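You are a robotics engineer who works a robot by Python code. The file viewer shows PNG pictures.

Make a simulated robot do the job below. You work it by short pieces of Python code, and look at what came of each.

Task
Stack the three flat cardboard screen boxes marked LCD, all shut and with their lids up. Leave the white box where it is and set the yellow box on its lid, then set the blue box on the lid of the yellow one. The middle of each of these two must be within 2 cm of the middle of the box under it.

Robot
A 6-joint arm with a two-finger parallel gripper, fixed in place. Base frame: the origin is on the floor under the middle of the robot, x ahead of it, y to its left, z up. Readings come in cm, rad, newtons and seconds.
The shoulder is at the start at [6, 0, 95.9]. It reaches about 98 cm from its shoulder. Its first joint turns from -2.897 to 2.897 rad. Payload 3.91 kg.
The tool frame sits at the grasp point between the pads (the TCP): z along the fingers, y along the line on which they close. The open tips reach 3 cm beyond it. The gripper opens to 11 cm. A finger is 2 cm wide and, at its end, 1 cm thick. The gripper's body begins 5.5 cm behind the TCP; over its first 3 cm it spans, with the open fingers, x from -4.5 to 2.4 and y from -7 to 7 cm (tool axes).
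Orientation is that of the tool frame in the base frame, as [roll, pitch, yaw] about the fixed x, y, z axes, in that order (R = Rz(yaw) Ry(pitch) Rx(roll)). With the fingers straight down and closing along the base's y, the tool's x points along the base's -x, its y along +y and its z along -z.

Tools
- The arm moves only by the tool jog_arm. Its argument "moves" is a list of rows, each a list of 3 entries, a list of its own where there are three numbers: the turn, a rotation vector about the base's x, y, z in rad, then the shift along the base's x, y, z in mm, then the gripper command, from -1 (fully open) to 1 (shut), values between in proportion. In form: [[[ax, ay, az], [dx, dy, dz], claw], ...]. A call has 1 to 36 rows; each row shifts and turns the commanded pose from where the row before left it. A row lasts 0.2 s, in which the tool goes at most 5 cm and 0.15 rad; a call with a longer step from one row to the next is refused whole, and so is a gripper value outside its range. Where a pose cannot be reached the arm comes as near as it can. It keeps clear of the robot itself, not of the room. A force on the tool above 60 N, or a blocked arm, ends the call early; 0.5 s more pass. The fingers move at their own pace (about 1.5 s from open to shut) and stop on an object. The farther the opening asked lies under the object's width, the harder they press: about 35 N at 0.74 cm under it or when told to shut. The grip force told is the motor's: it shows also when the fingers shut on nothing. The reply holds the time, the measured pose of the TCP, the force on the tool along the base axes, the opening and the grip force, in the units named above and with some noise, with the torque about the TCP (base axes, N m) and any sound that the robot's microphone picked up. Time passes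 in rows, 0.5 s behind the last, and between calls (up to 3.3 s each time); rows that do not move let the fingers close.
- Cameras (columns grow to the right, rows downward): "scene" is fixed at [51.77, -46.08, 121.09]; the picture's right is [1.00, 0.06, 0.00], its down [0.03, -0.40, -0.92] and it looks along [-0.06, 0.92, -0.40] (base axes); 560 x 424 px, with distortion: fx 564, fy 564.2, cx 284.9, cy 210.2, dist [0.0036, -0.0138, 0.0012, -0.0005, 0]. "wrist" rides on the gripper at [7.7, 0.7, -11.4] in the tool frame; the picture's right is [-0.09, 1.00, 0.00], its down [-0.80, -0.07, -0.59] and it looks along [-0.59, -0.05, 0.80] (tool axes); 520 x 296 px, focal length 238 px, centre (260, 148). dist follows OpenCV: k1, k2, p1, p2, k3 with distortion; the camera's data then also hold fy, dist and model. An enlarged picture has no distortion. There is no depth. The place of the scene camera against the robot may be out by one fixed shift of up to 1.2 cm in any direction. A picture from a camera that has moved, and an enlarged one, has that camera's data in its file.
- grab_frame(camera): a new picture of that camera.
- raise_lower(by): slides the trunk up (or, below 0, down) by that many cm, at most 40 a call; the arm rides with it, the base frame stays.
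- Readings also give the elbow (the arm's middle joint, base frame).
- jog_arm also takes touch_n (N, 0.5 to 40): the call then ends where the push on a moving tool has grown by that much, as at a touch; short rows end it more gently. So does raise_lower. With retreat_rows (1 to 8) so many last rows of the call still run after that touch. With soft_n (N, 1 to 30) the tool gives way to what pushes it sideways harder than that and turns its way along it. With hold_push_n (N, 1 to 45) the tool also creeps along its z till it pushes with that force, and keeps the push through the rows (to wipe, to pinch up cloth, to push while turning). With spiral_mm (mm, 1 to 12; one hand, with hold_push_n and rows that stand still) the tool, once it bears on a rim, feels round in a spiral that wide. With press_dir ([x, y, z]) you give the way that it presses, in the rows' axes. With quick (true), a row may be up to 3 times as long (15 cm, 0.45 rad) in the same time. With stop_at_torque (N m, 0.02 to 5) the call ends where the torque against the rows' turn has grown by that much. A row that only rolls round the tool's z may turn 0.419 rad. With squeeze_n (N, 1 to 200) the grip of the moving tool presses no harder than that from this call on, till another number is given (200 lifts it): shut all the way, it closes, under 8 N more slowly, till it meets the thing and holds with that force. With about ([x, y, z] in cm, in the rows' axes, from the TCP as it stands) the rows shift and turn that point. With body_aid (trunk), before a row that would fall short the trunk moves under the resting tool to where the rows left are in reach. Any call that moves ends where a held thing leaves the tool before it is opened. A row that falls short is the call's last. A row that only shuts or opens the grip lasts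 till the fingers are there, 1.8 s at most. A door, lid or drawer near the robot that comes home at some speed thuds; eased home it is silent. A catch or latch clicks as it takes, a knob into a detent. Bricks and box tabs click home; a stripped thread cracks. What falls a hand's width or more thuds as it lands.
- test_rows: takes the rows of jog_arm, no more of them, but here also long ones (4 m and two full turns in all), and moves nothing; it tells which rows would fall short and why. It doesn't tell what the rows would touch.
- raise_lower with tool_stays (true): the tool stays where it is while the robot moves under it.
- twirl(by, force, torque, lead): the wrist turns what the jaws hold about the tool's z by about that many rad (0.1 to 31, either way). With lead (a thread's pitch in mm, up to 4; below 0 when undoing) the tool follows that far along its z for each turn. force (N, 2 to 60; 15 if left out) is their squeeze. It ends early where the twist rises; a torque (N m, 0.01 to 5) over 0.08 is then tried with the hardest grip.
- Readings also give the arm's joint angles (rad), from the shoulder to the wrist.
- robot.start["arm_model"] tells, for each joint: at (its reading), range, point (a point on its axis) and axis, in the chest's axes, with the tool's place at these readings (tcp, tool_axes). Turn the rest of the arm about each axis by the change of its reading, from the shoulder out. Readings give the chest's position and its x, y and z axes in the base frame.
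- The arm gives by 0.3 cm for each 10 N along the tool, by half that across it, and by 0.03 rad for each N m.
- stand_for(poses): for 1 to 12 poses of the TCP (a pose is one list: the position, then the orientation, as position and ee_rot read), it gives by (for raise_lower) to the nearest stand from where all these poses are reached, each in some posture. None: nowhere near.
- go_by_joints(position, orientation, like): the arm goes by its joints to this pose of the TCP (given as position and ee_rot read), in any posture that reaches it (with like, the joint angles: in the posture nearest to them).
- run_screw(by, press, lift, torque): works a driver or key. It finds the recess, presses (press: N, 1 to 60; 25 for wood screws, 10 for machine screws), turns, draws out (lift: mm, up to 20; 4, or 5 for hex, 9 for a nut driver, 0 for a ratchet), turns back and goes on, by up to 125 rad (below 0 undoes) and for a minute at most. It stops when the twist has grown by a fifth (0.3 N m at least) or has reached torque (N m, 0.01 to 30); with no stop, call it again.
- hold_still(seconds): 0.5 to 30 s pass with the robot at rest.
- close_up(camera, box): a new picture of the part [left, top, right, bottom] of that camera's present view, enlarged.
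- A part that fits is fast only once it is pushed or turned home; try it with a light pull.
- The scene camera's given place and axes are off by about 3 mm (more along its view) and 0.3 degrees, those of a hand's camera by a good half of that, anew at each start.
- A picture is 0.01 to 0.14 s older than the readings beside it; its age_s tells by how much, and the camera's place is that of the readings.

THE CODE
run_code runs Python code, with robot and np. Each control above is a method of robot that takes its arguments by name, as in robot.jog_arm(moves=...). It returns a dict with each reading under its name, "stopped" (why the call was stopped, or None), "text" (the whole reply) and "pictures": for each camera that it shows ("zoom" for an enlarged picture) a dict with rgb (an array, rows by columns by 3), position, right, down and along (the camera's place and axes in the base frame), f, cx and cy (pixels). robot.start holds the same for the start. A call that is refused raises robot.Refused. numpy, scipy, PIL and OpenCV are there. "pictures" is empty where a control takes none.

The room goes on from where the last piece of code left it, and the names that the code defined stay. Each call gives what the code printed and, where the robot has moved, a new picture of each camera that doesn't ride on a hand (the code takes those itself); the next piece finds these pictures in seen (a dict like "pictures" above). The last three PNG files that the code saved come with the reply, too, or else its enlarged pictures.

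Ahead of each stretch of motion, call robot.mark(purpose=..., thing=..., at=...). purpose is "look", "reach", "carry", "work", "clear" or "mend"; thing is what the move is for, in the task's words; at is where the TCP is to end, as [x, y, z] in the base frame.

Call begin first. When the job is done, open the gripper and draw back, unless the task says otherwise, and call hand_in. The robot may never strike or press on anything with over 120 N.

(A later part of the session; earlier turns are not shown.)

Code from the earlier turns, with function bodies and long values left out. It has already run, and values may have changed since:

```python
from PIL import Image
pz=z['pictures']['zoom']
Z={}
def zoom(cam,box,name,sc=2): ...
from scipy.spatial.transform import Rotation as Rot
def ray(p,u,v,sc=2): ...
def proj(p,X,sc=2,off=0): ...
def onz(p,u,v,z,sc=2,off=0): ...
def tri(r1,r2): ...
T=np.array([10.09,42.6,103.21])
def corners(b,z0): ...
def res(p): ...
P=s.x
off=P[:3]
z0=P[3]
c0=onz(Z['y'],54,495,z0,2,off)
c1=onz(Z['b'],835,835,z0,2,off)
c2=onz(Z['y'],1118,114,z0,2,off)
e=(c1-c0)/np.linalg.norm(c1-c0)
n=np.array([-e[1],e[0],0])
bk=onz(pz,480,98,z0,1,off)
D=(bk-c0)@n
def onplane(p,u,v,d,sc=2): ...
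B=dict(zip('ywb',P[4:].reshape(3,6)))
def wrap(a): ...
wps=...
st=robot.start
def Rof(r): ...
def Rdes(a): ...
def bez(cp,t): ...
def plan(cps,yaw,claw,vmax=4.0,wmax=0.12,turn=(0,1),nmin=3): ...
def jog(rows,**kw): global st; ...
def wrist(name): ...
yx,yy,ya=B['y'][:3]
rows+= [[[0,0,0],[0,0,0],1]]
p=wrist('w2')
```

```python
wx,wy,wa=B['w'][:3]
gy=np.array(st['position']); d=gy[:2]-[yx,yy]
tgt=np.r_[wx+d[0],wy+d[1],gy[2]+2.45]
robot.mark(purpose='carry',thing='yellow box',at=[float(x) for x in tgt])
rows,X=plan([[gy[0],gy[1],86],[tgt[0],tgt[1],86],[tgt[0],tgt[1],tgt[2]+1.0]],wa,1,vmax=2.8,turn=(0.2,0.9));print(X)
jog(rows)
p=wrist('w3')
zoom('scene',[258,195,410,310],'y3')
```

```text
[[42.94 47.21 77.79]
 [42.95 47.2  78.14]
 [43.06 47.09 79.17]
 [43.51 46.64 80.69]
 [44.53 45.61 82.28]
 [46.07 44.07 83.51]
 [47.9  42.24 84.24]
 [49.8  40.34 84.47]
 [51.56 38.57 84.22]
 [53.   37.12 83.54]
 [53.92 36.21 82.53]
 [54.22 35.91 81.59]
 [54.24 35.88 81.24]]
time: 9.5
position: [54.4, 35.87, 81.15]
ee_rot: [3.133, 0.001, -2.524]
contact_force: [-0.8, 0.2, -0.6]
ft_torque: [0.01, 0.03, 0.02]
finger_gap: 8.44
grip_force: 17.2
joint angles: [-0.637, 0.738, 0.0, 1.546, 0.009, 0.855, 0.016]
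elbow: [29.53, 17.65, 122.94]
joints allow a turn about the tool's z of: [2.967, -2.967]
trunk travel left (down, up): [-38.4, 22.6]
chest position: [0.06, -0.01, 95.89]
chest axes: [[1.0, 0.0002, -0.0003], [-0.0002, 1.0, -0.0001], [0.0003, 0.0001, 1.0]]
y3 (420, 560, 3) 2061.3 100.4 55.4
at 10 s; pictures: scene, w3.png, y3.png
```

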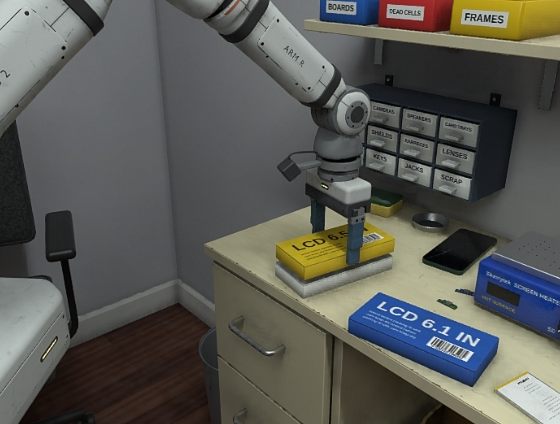

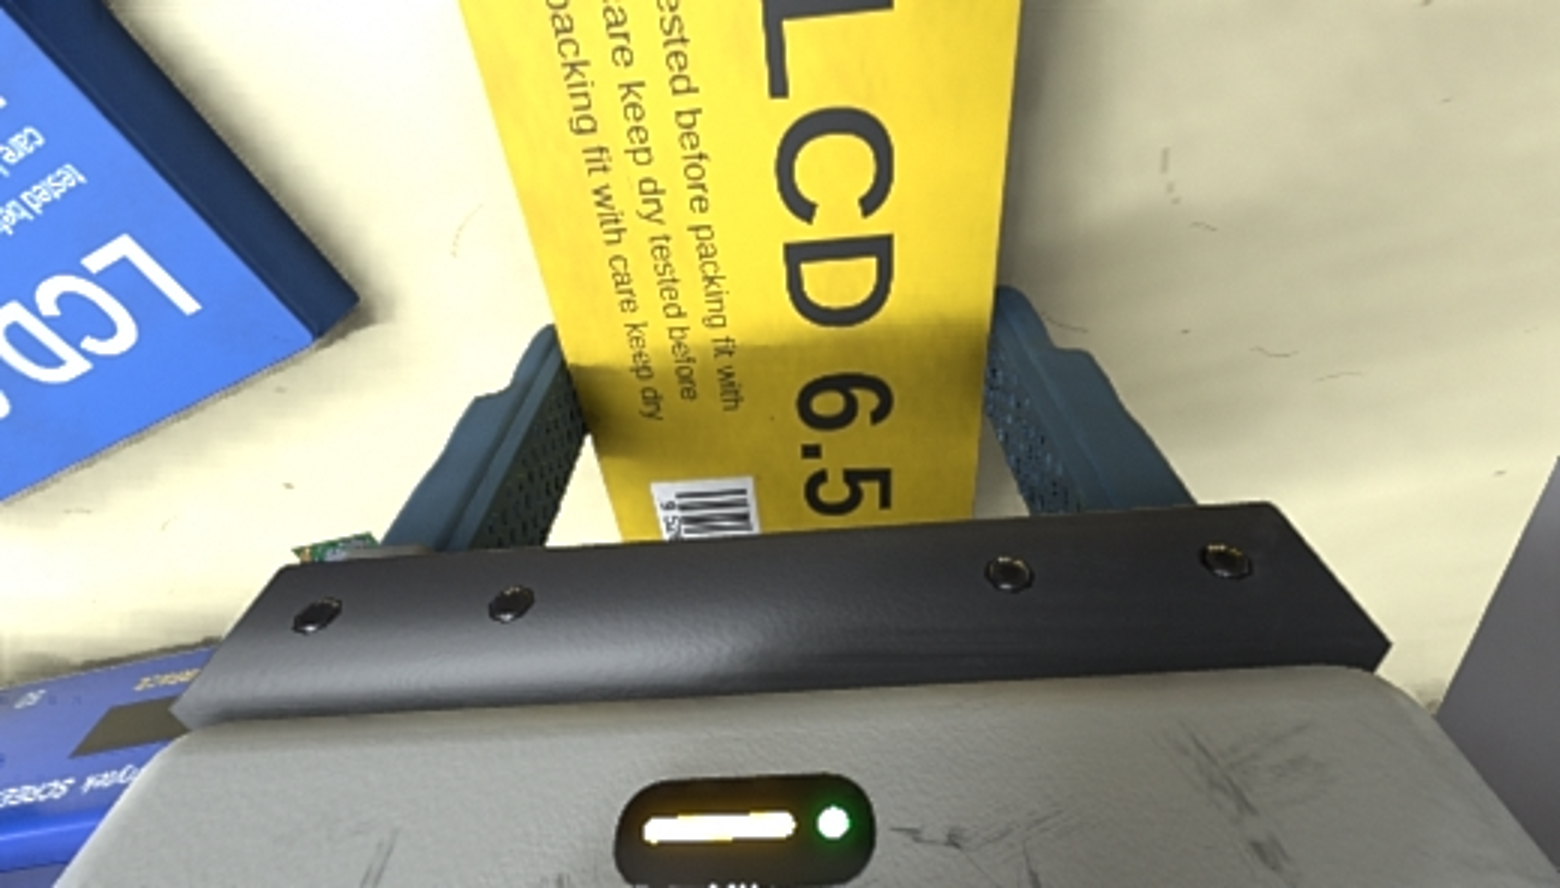

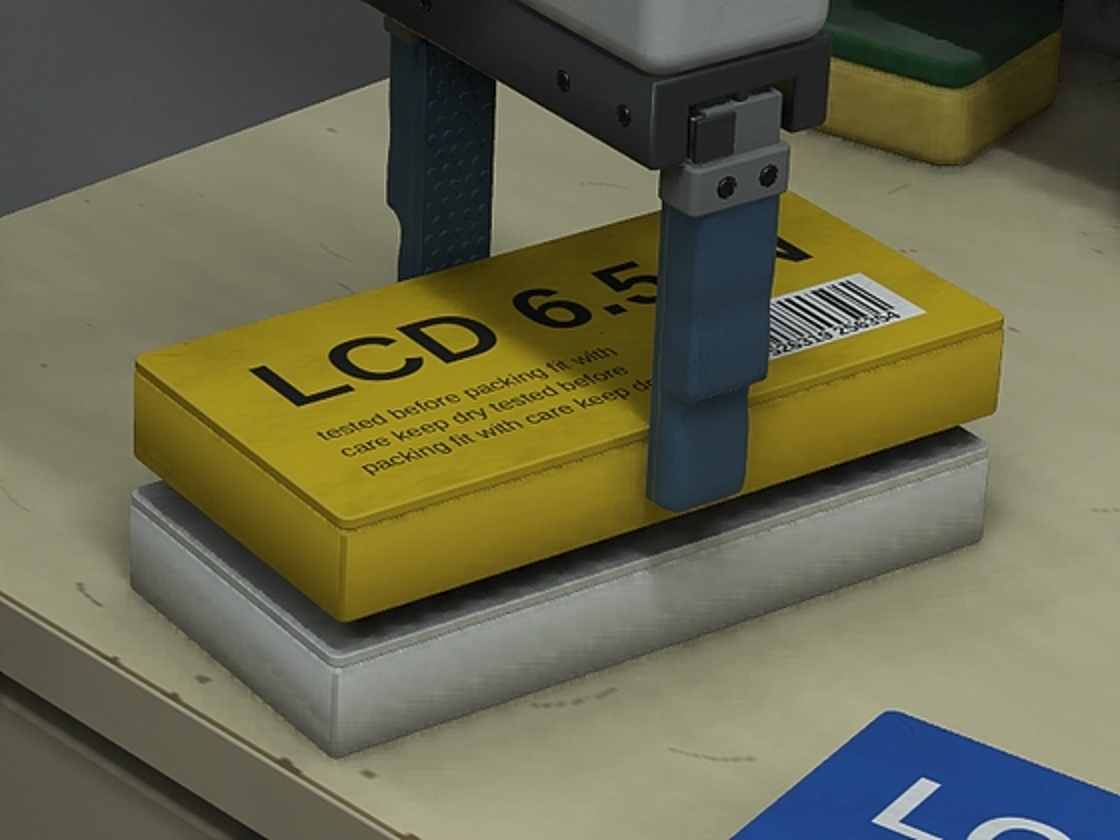

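```python
rows=[[[0,0,0],[-0.8,0,-3.5],1],[[0,0,0],[-0.6,0,-3],1],[[0,0,0],[0,0,-2],1],[[0,0,0],[0,0,-1.2],1],[[0,0,0],[0,0,-1],1],[[0,0,0],[0,0,-1],1],[[0,0,0],[0,0,-1],1]]
jog(rows,touch_n=3)
zoom('scene',[258,195,410,310],'y4')
print(onz(Z['w3'],313,345,z0+2.45,3),onz(Z['w3'],360,299,z0,3),corners(B['b'],z0)[(-1,1,1)])
```

```text
time: 11.1
position: [54.2, 36.01, 80.22]
ee_rot: [3.133, 0.001, -2.524]
contact_force: [0.4, 1.1, -1.4]
ft_torque: [-0.01, -0.03, 0.04]
finger_gap: 8.44
grip_force: 17.4
joint angles: [-0.639, 0.749, 0.0, 1.553, 0.009, 0.84, 0.017]
elbow: [29.97, 18.01, 122.64]
joints allow a turn about the tool's z of: [2.967, -2.967]
trunk travel left (down, up): [-38.4, 22.6]
chest position: [0.06, -0.01, 95.89]
chest axes: [[1.0, 0.0002, -0.0002], [-0.0002, 1.0, -0.0001], [0.0002, 0.0001, 1.0]]
stopped in row 6: the force on the tool changed by as much as was asked; the commanded pose now lies on the row's line, as far along as the tool got
y4 (420, 560, 3) 2061.3 100.4 55.4
[60.88 26.21 76.66] [60.76 26.22 74.21] [60.82 26.2  76.65]
at 11 s; pictures: scene, y4.png
```

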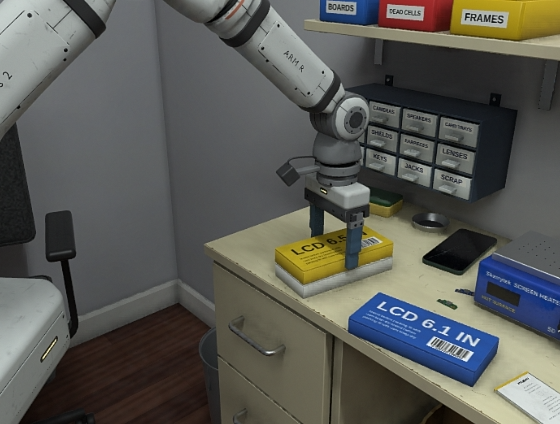

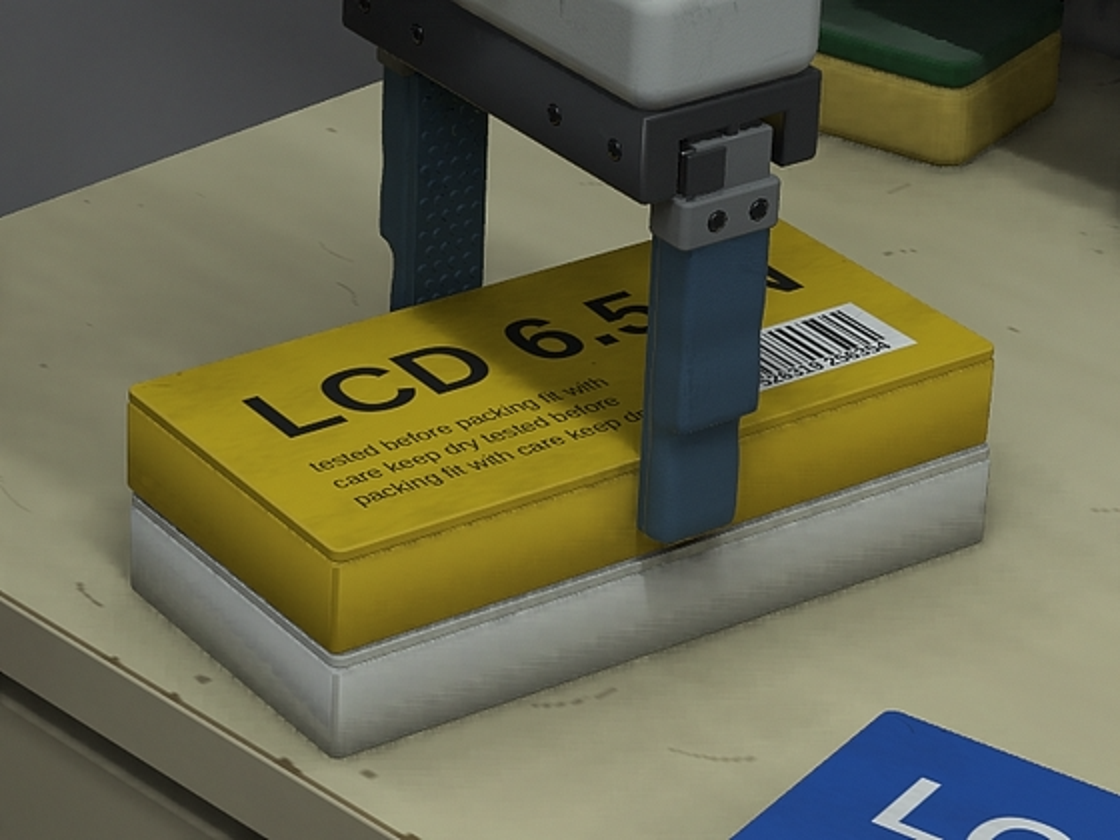

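```python
bx,by,ba=B['b'][:3]
x0,y0,_=st['position']
cps=[[x0,y0,84],[x0,y0,87],[x0,y0,87],[bx-.1,by,87],[bx-.1,by,86],[bx-.1,by,84],[bx-.1,by,81],[bx-.1,by,77.8]]
rows,X=plan(cps,ba,-1,vmax=3.2,wmax=0.14,turn=(0.13,0.8))
cum=np.r_[0,np.cumsum([r[0][2] for r in rows])]
print(np.c_[X,cum,np.linalg.norm(X[:,:2]-X[0,:2],axis=1),np.linalg.norm(X[:,:2]-X[-1,:2],axis=1)])
print(robot.test_rows(moves=rows)['text'])
```

```text
[[54.2  36.01 80.22  0.    0.   21.65]
 [54.2  36.01 80.4  -0.    0.   21.65]
 [54.2  36.01 80.92 -0.    0.   21.65]
 [54.21 36.   81.78 -0.    0.01 21.64]
 [54.26 35.92 82.95 -0.    0.11 21.54]
 [54.55 35.45 84.29 -0.01  0.66 20.99]
 [55.27 34.29 85.31 -0.11  2.03 19.62]
 [56.25 32.71 85.87 -0.22  3.88 17.77]
 [57.35 30.93 86.17 -0.34  5.98 15.67]
 [58.53 29.02 86.3  -0.47  8.22 13.43]
 [59.76 27.05 86.31 -0.61 10.55 11.1 ]
 [61.   25.05 86.19 -0.75 12.89  8.76]
 [62.21 23.09 85.94 -0.88 15.2   6.44]
 [63.38 21.22 85.51 -1.01 17.41  4.24]
 [64.42 19.53 84.79 -1.14 19.4   2.25]
 [65.21 18.25 83.59 -1.23 20.89  0.75]
 [65.54 17.73 81.99 -1.23 21.51  0.14]
 [65.6  17.63 80.53 -1.23 21.63  0.02]
 [65.61 17.61 79.36 -1.23 21.65  0.  ]
 [65.61 17.61 78.5  -1.23 21.65  0.  ]
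 [65.61 17.61 77.98 -1.23 21.65  0.  ]
 [65.61 17.61 77.8  -1.23 21.65  0.  ]]
every row is in reach
at 11 s; pictures: scene
```

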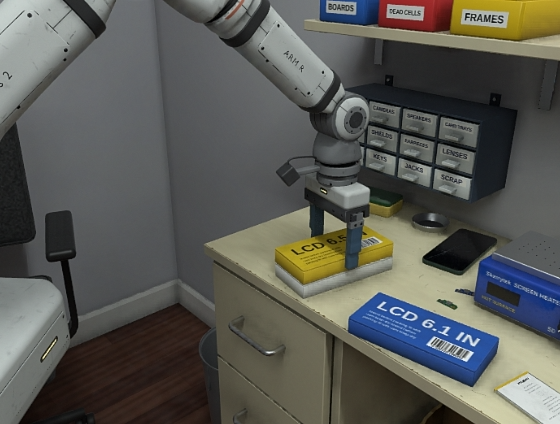

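```python
robot.mark(purpose='clear',thing='yellow box',at=[float(x) for x in st['position']])
jog([[[0,0,0],[0,0,0],-1]])
if st['finger_gap']>10.5:
    robot.mark(purpose='reach',thing='blue box',at=[float(bx-.1),float(by),77.8])
    rows,X=plan(cps,ba,-1,vmax=3.2,wmax=0.14,turn=(0.13,0.8))
    jog(rows)
p=wrist('w5')
zoom('scene',[268,210,520,400],'b2')
```

```text
time: 11.9
position: [54.02, 35.86, 80.3]
ee_rot: [3.133, 0.001, -2.524]
contact_force: [-0.4, 0.1, 1.0]
mean force: [0.02, 0.31, -0.05]
ft_torque: [0.0, -0.01, -0.01]
finger_gap: 10.99
grip_force: 0.1
joint angles: [-0.639, 0.745, 0.0, 1.557, 0.009, 0.836, 0.016]
elbow: [29.97, 17.71, 122.66]
joints allow a turn about the tool's z of: [2.967, -2.967]
trunk travel left (down, up): [-38.4, 22.6]
chest position: [0.06, -0.01, 95.89]
chest axes: [[1.0, 0.0002, -0.0002], [-0.0002, 1.0, -0.0001], [0.0002, 0.0001, 1.0]]
time: 16.4
position: [65.74, 17.5, 77.72]
ee_rot: [-3.133, -0.003, 2.529]
contact_force: [0.5, 0.2, -0.1]
ft_torque: [-0.03, 0.01, 0.0]
finger_gap: 10.99
grip_force: 0.1
joint angles: [-0.288, 0.836, 0.0, 1.464, -0.003, 0.852, 0.901]
elbow: [36.79, 9.01, 120.06]
joints allow a turn about the tool's z of: [2.094, -3.84]
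trunk travel left (down, up): [-38.4, 22.6]
chest position: [0.07, -0.02, 95.89]
chest axes: [[1.0, 0.0001, -0.0003], [-0.0001, 1.0, 0.0], [0.0003, 0.0, 1.0]]
b2 (420, 560, 3) 1247.7 38.4 0.6
at 16 s; pictures: scene, w5.png, b2.png
```

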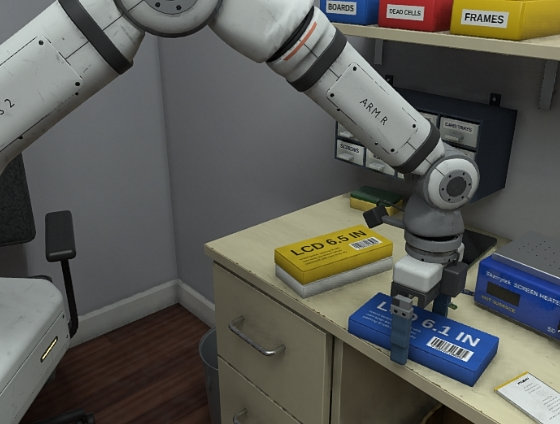

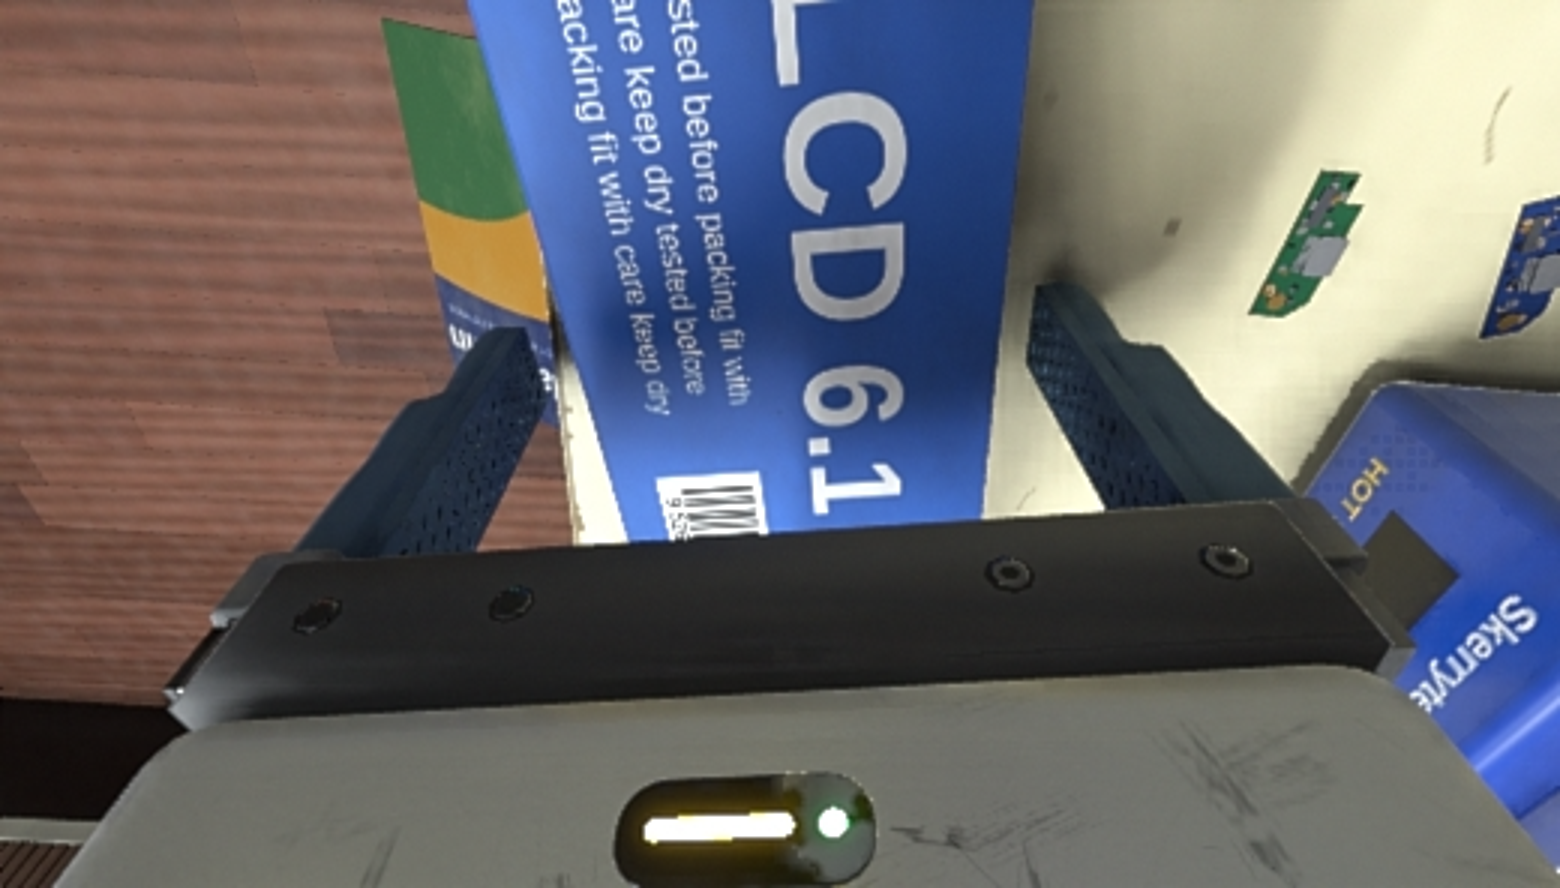

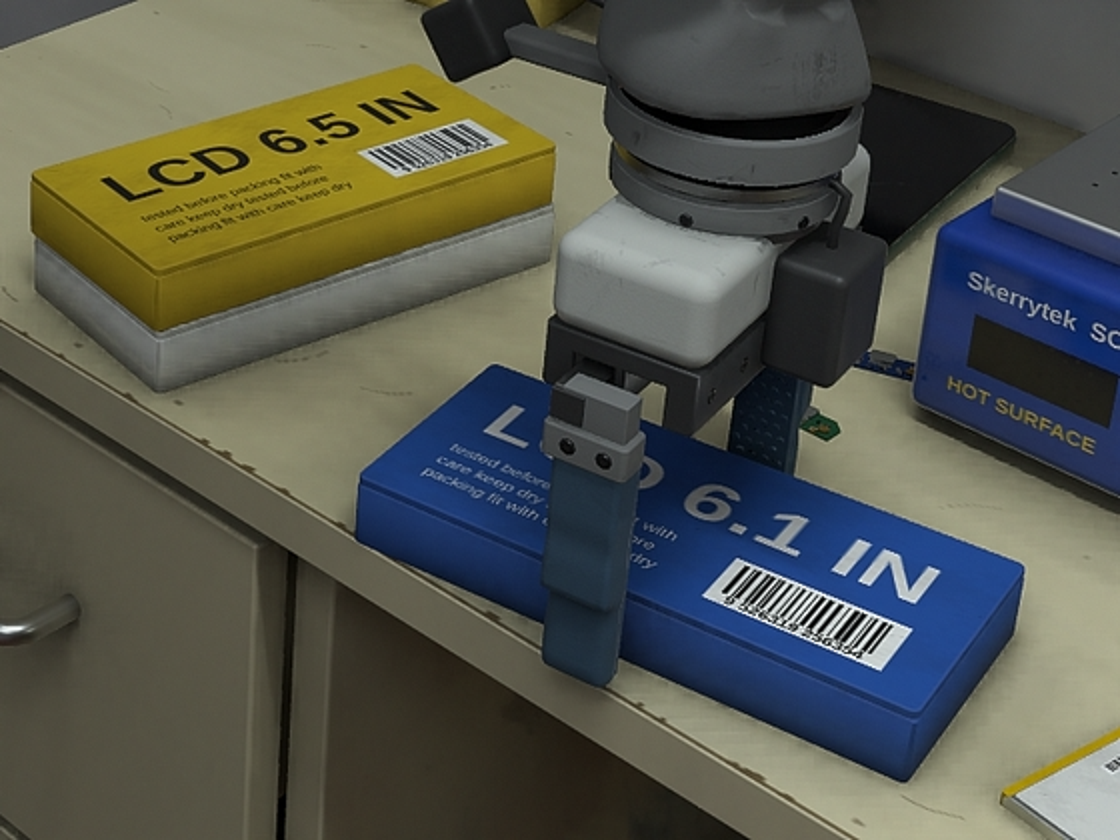

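```python
jog([[[0,0,0],[0,0,0],1]],squeeze_n=18)
if 8.0<st['finger_gap']<8.7:
    gb=np.array(st['position'])
    tgt=np.r_[wx-0.1,wy,gb[2]+4.9]
    robot.mark(purpose='carry',thing='blue box',at=[float(x) for x in tgt])
    rows,X=plan([[gb[0],gb[1],85],[gb[0],gb[1],89],[tgt[0],tgt[1],89],[tgt[0],tgt[1],tgt[2]+1.1]],wa,1,vmax=3.0,wmax=0.14,turn=(0.14,0.93))
    print(X)
    jog(rows)
p=wrist('w6')
zoom('scene',[258,190,410,305],'b3')
```

```text
time: 18.4
position: [65.75, 17.5, 77.75]
ee_rot: [-3.136, 0.0, 2.528]
contact_force: [-0.2, 0.1, 1.2]
mean force: [-0.15, 0.09, -0.12]
ft_torque: [0.07, -0.01, 0.02]
finger_gap: 8.41
grip_force: 16.7
joint angles: [-0.288, 0.834, 0.0, 1.466, -0.005, 0.846, 0.902]
elbow: [36.76, 9.32, 119.98]
joints allow a turn about the tool's z of: [2.094, -3.84]
trunk travel left (down, up): [-38.4, 22.6]
chest position: [0.05, -0.02, 95.89]
chest axes: [[1.0, 0.0001, -0.0001], [-0.0001, 1.0, 0.0], [0.0001, 0.0, 1.0]]
[[65.75 17.5  77.75]
 [65.75 17.5  77.97]
 [65.75 17.5  78.63]
 [65.73 17.53 79.71]
 [65.66 17.64 81.16]
 [65.41 18.06 82.9 ]
 [64.79 19.05 84.61]
 [63.8  20.65 85.93]
 [62.58 22.61 86.78]
 [61.27 24.73 87.26]
 [59.94 26.88 87.44]
 [58.64 28.97 87.4 ]
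 [57.43 30.93 87.15]
 [56.35 32.66 86.72]
 [55.46 34.11 86.13]
 [54.79 35.18 85.39]
 [54.42 35.79 84.59]
 [54.31 35.97 83.97]
 [54.3  35.98 83.75]]
time: 22.6
position: [54.33, 36.13, 83.81]
ee_rot: [-3.139, 0.0, -2.523]
contact_force: [-0.3, -0.5, -1.5]
ft_torque: [0.02, -0.01, -0.02]
finger_gap: 8.41
grip_force: 17.3
joint angles: [-0.642, 0.703, 0.0, 1.524, -0.002, 0.916, 0.024]
elbow: [28.95, 17.39, 124.07]
joints allow a turn about the tool's z of: [2.967, -2.967]
trunk travel left (down, up): [-38.4, 22.6]
chest position: [0.06, -0.01, 95.89]
chest axes: [[1.0, 0.0001, -0.0002], [-0.0001, 1.0, -0.0001], [0.0002, 0.0001, 1.0]]
b3 (420, 560, 3) 2061.3 100.4 73.9
at 23 s; pictures: scene, w6.png, b3.png
```

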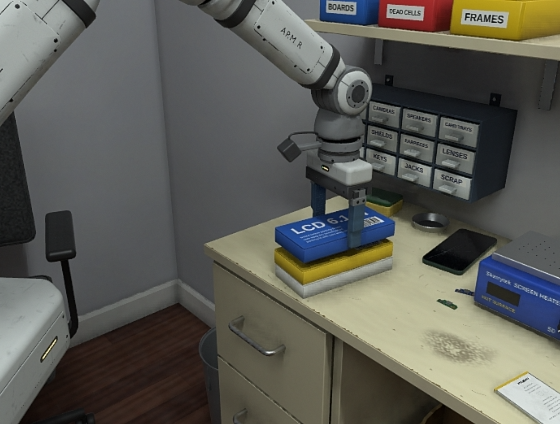

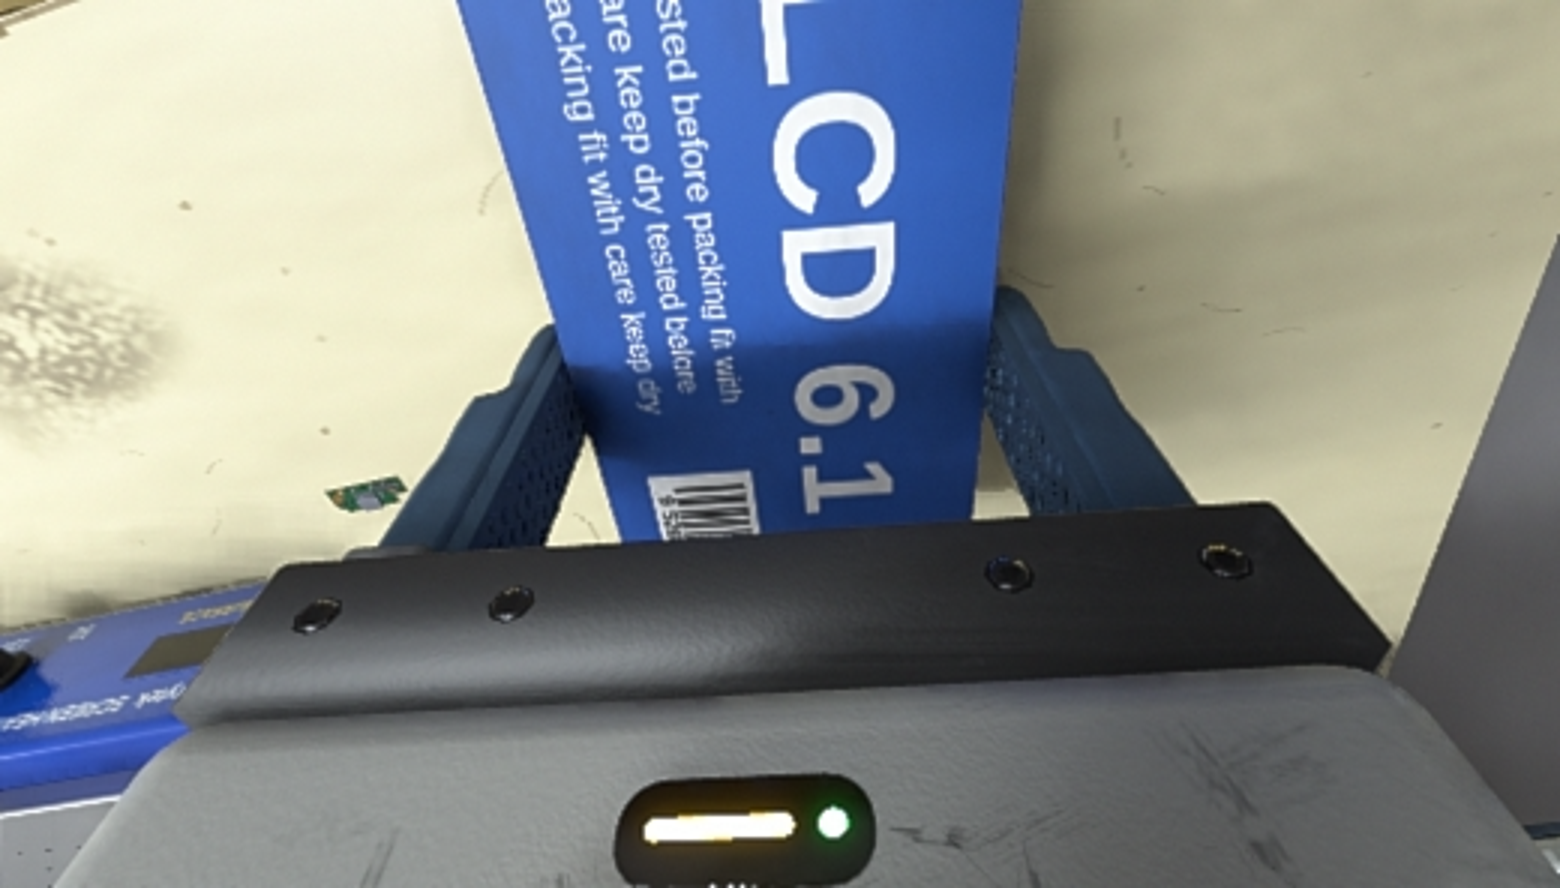

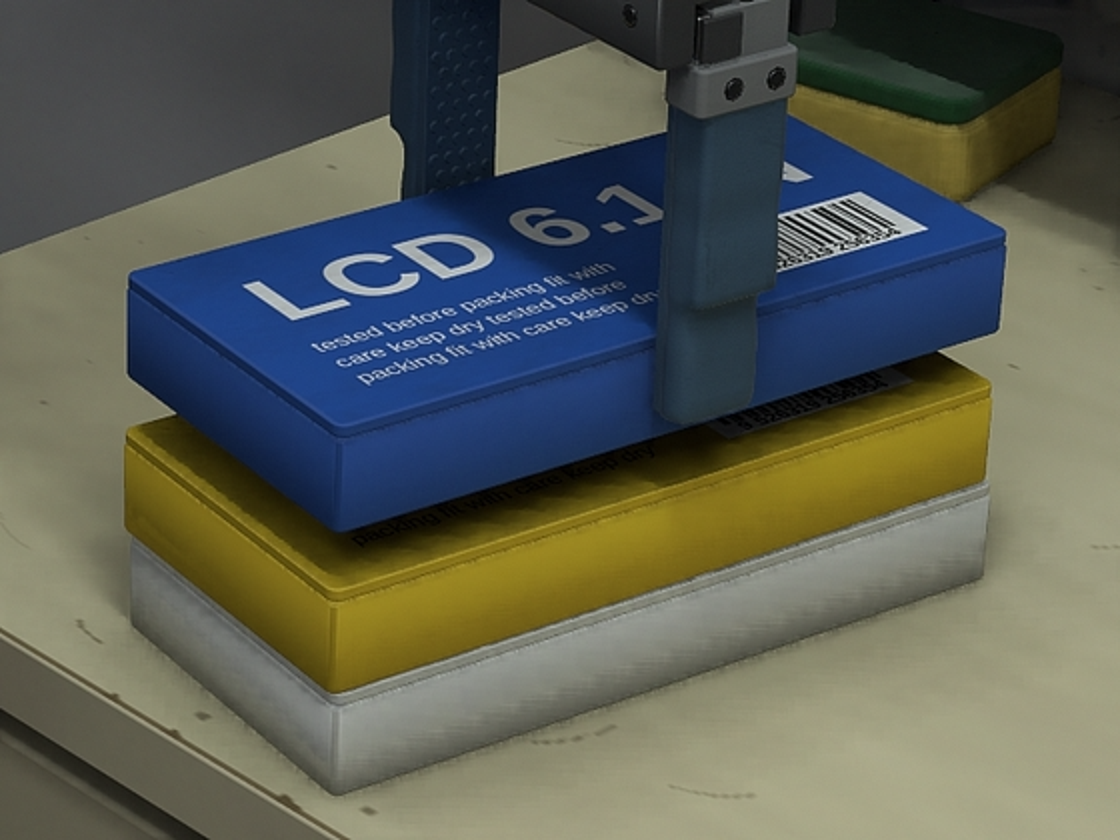

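```python
rows=[[[0,0,0],[-0.3,-0.7,-4],1],[[0,0,0],[-0.2,-0.6,-3.5],1],[[0,0,0],[0,0,-2.5],1],[[0,0,0],[0,0,-1.5],1],[[0,0,0],[0,0,-1],1],[[0,0,0],[0,0,-1],1],[[0,0,0],[0,0,-1],1],[[0,0,0],[0,0,-1],1]]
jog(rows,touch_n=3)
zoom('scene',[258,190,410,305],'b4')
```

```text
time: 24.3
position: [54.32, 36.04, 82.77]
ee_rot: [-3.137, 0.0, -2.523]
contact_force: [-0.8, -0.2, 1.3]
ft_torque: [-0.02, -0.04, -0.02]
finger_gap: 8.41
grip_force: 17.4
joint angles: [-0.642, 0.717, 0.0, 1.536, -0.003, 0.89, 0.024]
elbow: [29.28, 17.33, 123.57]
joints allow a turn about the tool's z of: [2.967, -2.967]
trunk travel left (down, up): [-38.4, 22.6]
chest position: [0.05, -0.01, 95.89]
chest axes: [[1.0, 0.0, -0.0001], [0.0, 1.0, 0.0], [0.0001, 0.0, 1.0]]
stopped in row 6: the force on the tool changed by as much as was asked; the commanded pose now lies on the row's line, as far along as the tool got
b4 (420, 560, 3) 2061.3 100.4 73.9
at 24 s; pictures: scene, b4.png
```

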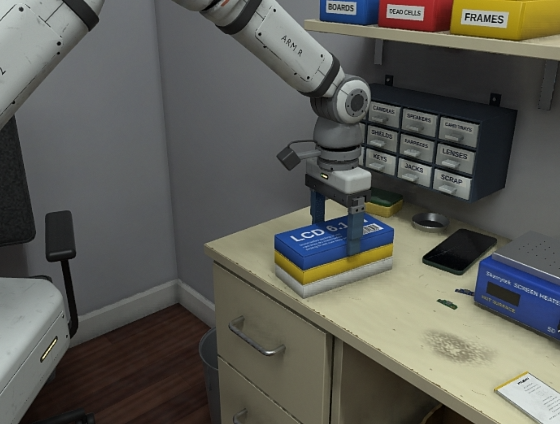

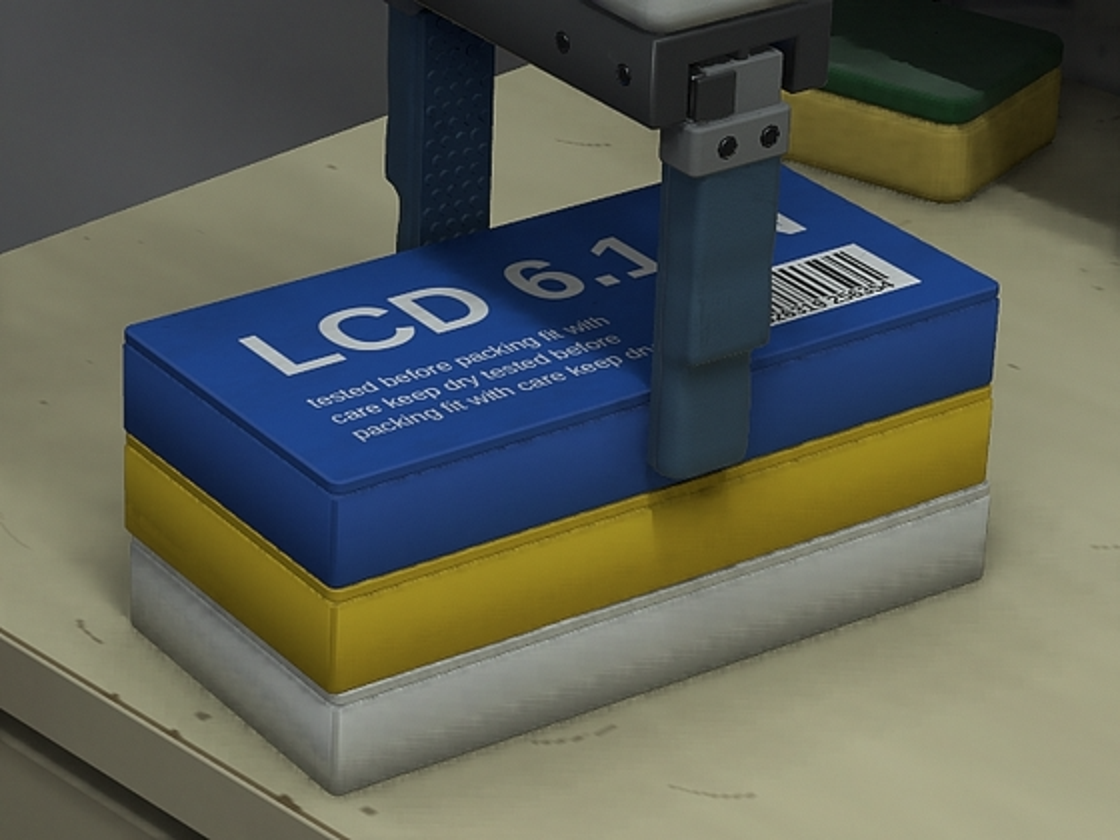

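```python
x0,y0,zz=st['position']
end=[x0-10,y0-7,97.0]
robot.mark(purpose='clear',thing='blue box',at=[float(v) for v in end])
rows,X=plan([[x0,y0,89],[x0,y0,93],end],None,-1,vmax=3.2)
jog([[[0,0,0],[0,0,0],-1]]+rows)
p=wrist('w7')
zoom('scene',[258,190,410,305],'fin')
```

```text
time: 27.6
position: [44.28, 29.08, 97.0]
ee_rot: [-3.137, 0.0, -2.523]
contact_force: [0.2, -0.3, 0.6]
ft_torque: [0.02, -0.02, 0.01]
finger_gap: 10.99
grip_force: 0.0
joint angles: [-0.653, 0.272, 0.0, 1.843, -0.003, 1.026, 0.035]
elbow: [17.38, 8.76, 133.77]
joints allow a turn about the tool's z of: [2.967, -2.967]
trunk travel left (down, up): [-38.4, 22.6]
chest position: [0.04, -0.01, 95.89]
chest axes: [[1.0, 0.0, 0.0], [0.0, 1.0, -0.0001], [0.0, 0.0001, 1.0]]
fin (420, 560, 3) 2061.3 100.4 73.9
at 28 s; pictures: scene, w7.png, fin.png
```

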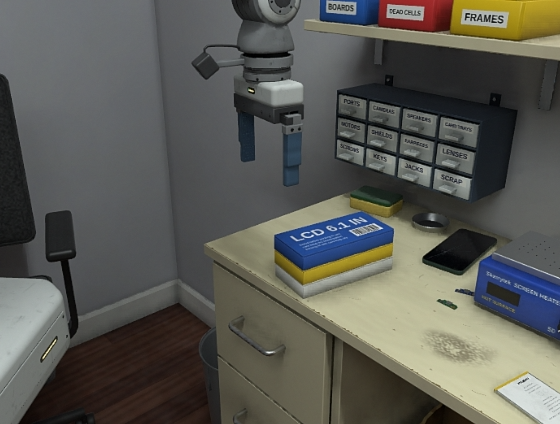

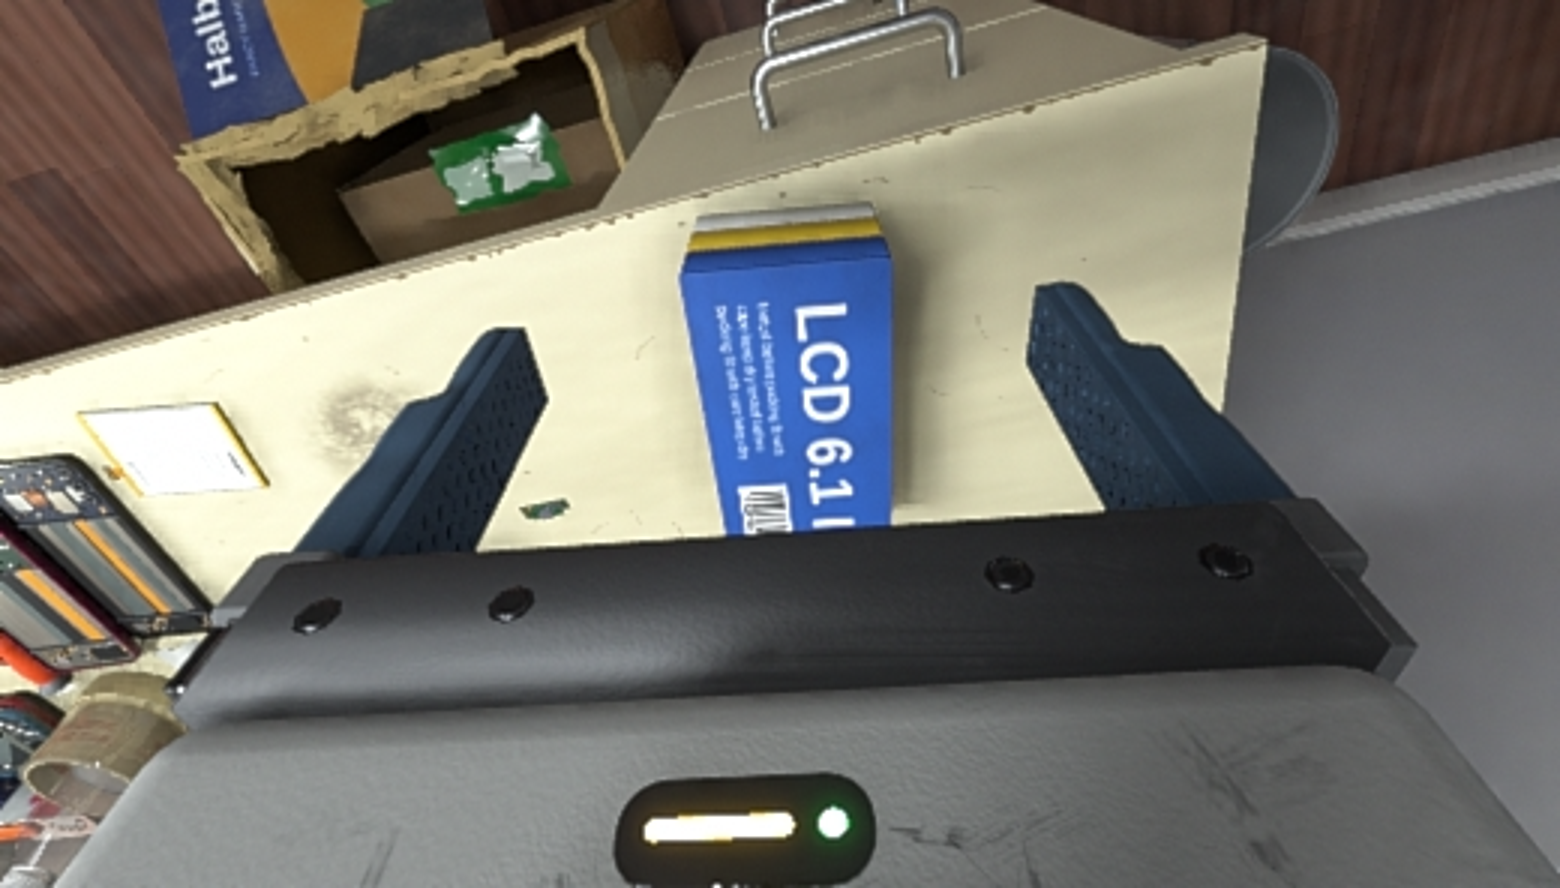

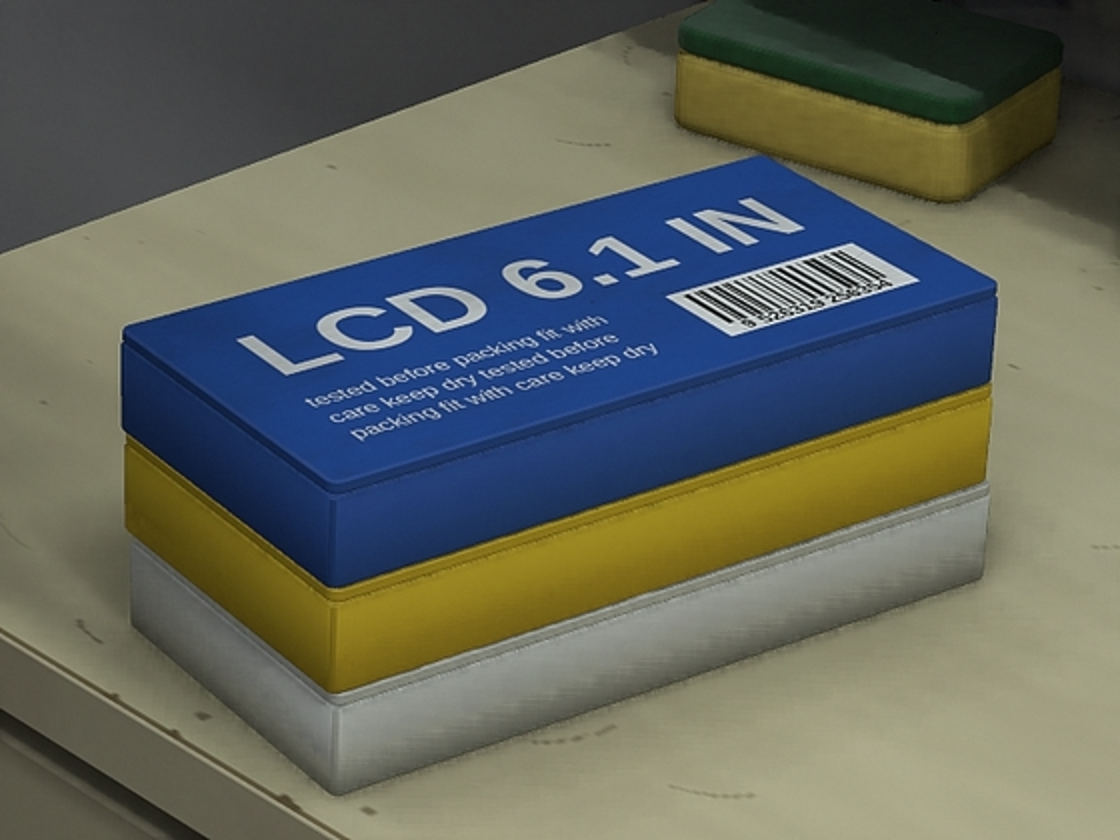

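```python
F=Z['fin'];H=2.49
m={}
for k,(a,b,lv) in dict(w=((130,623),(984,576),0),y=((123,526),(988,480),1),b=((119,428),(994,382),2)).items():
    m[k]=(onz(F,*a,z0+lv*H,2,off)+onz(F,*b,z0+lv*H,2,off))[:2]/2
print(m,'white at start',B['w'][:2])
print(np.linalg.norm(m['y']-m['w']),np.linalg.norm(m['b']-m['y']))
```

```text
{'w': array([54.41, 35.98]), 'y': array([54.29, 35.98]), 'b': array([54.23, 35.94])} white at start [54.4  35.98]
0.11725926300866073 0.0672009001867101
at 28 s; pictures: none, as the robot has not moved
```

Request:
hand_in()

```text
Handed in.
```

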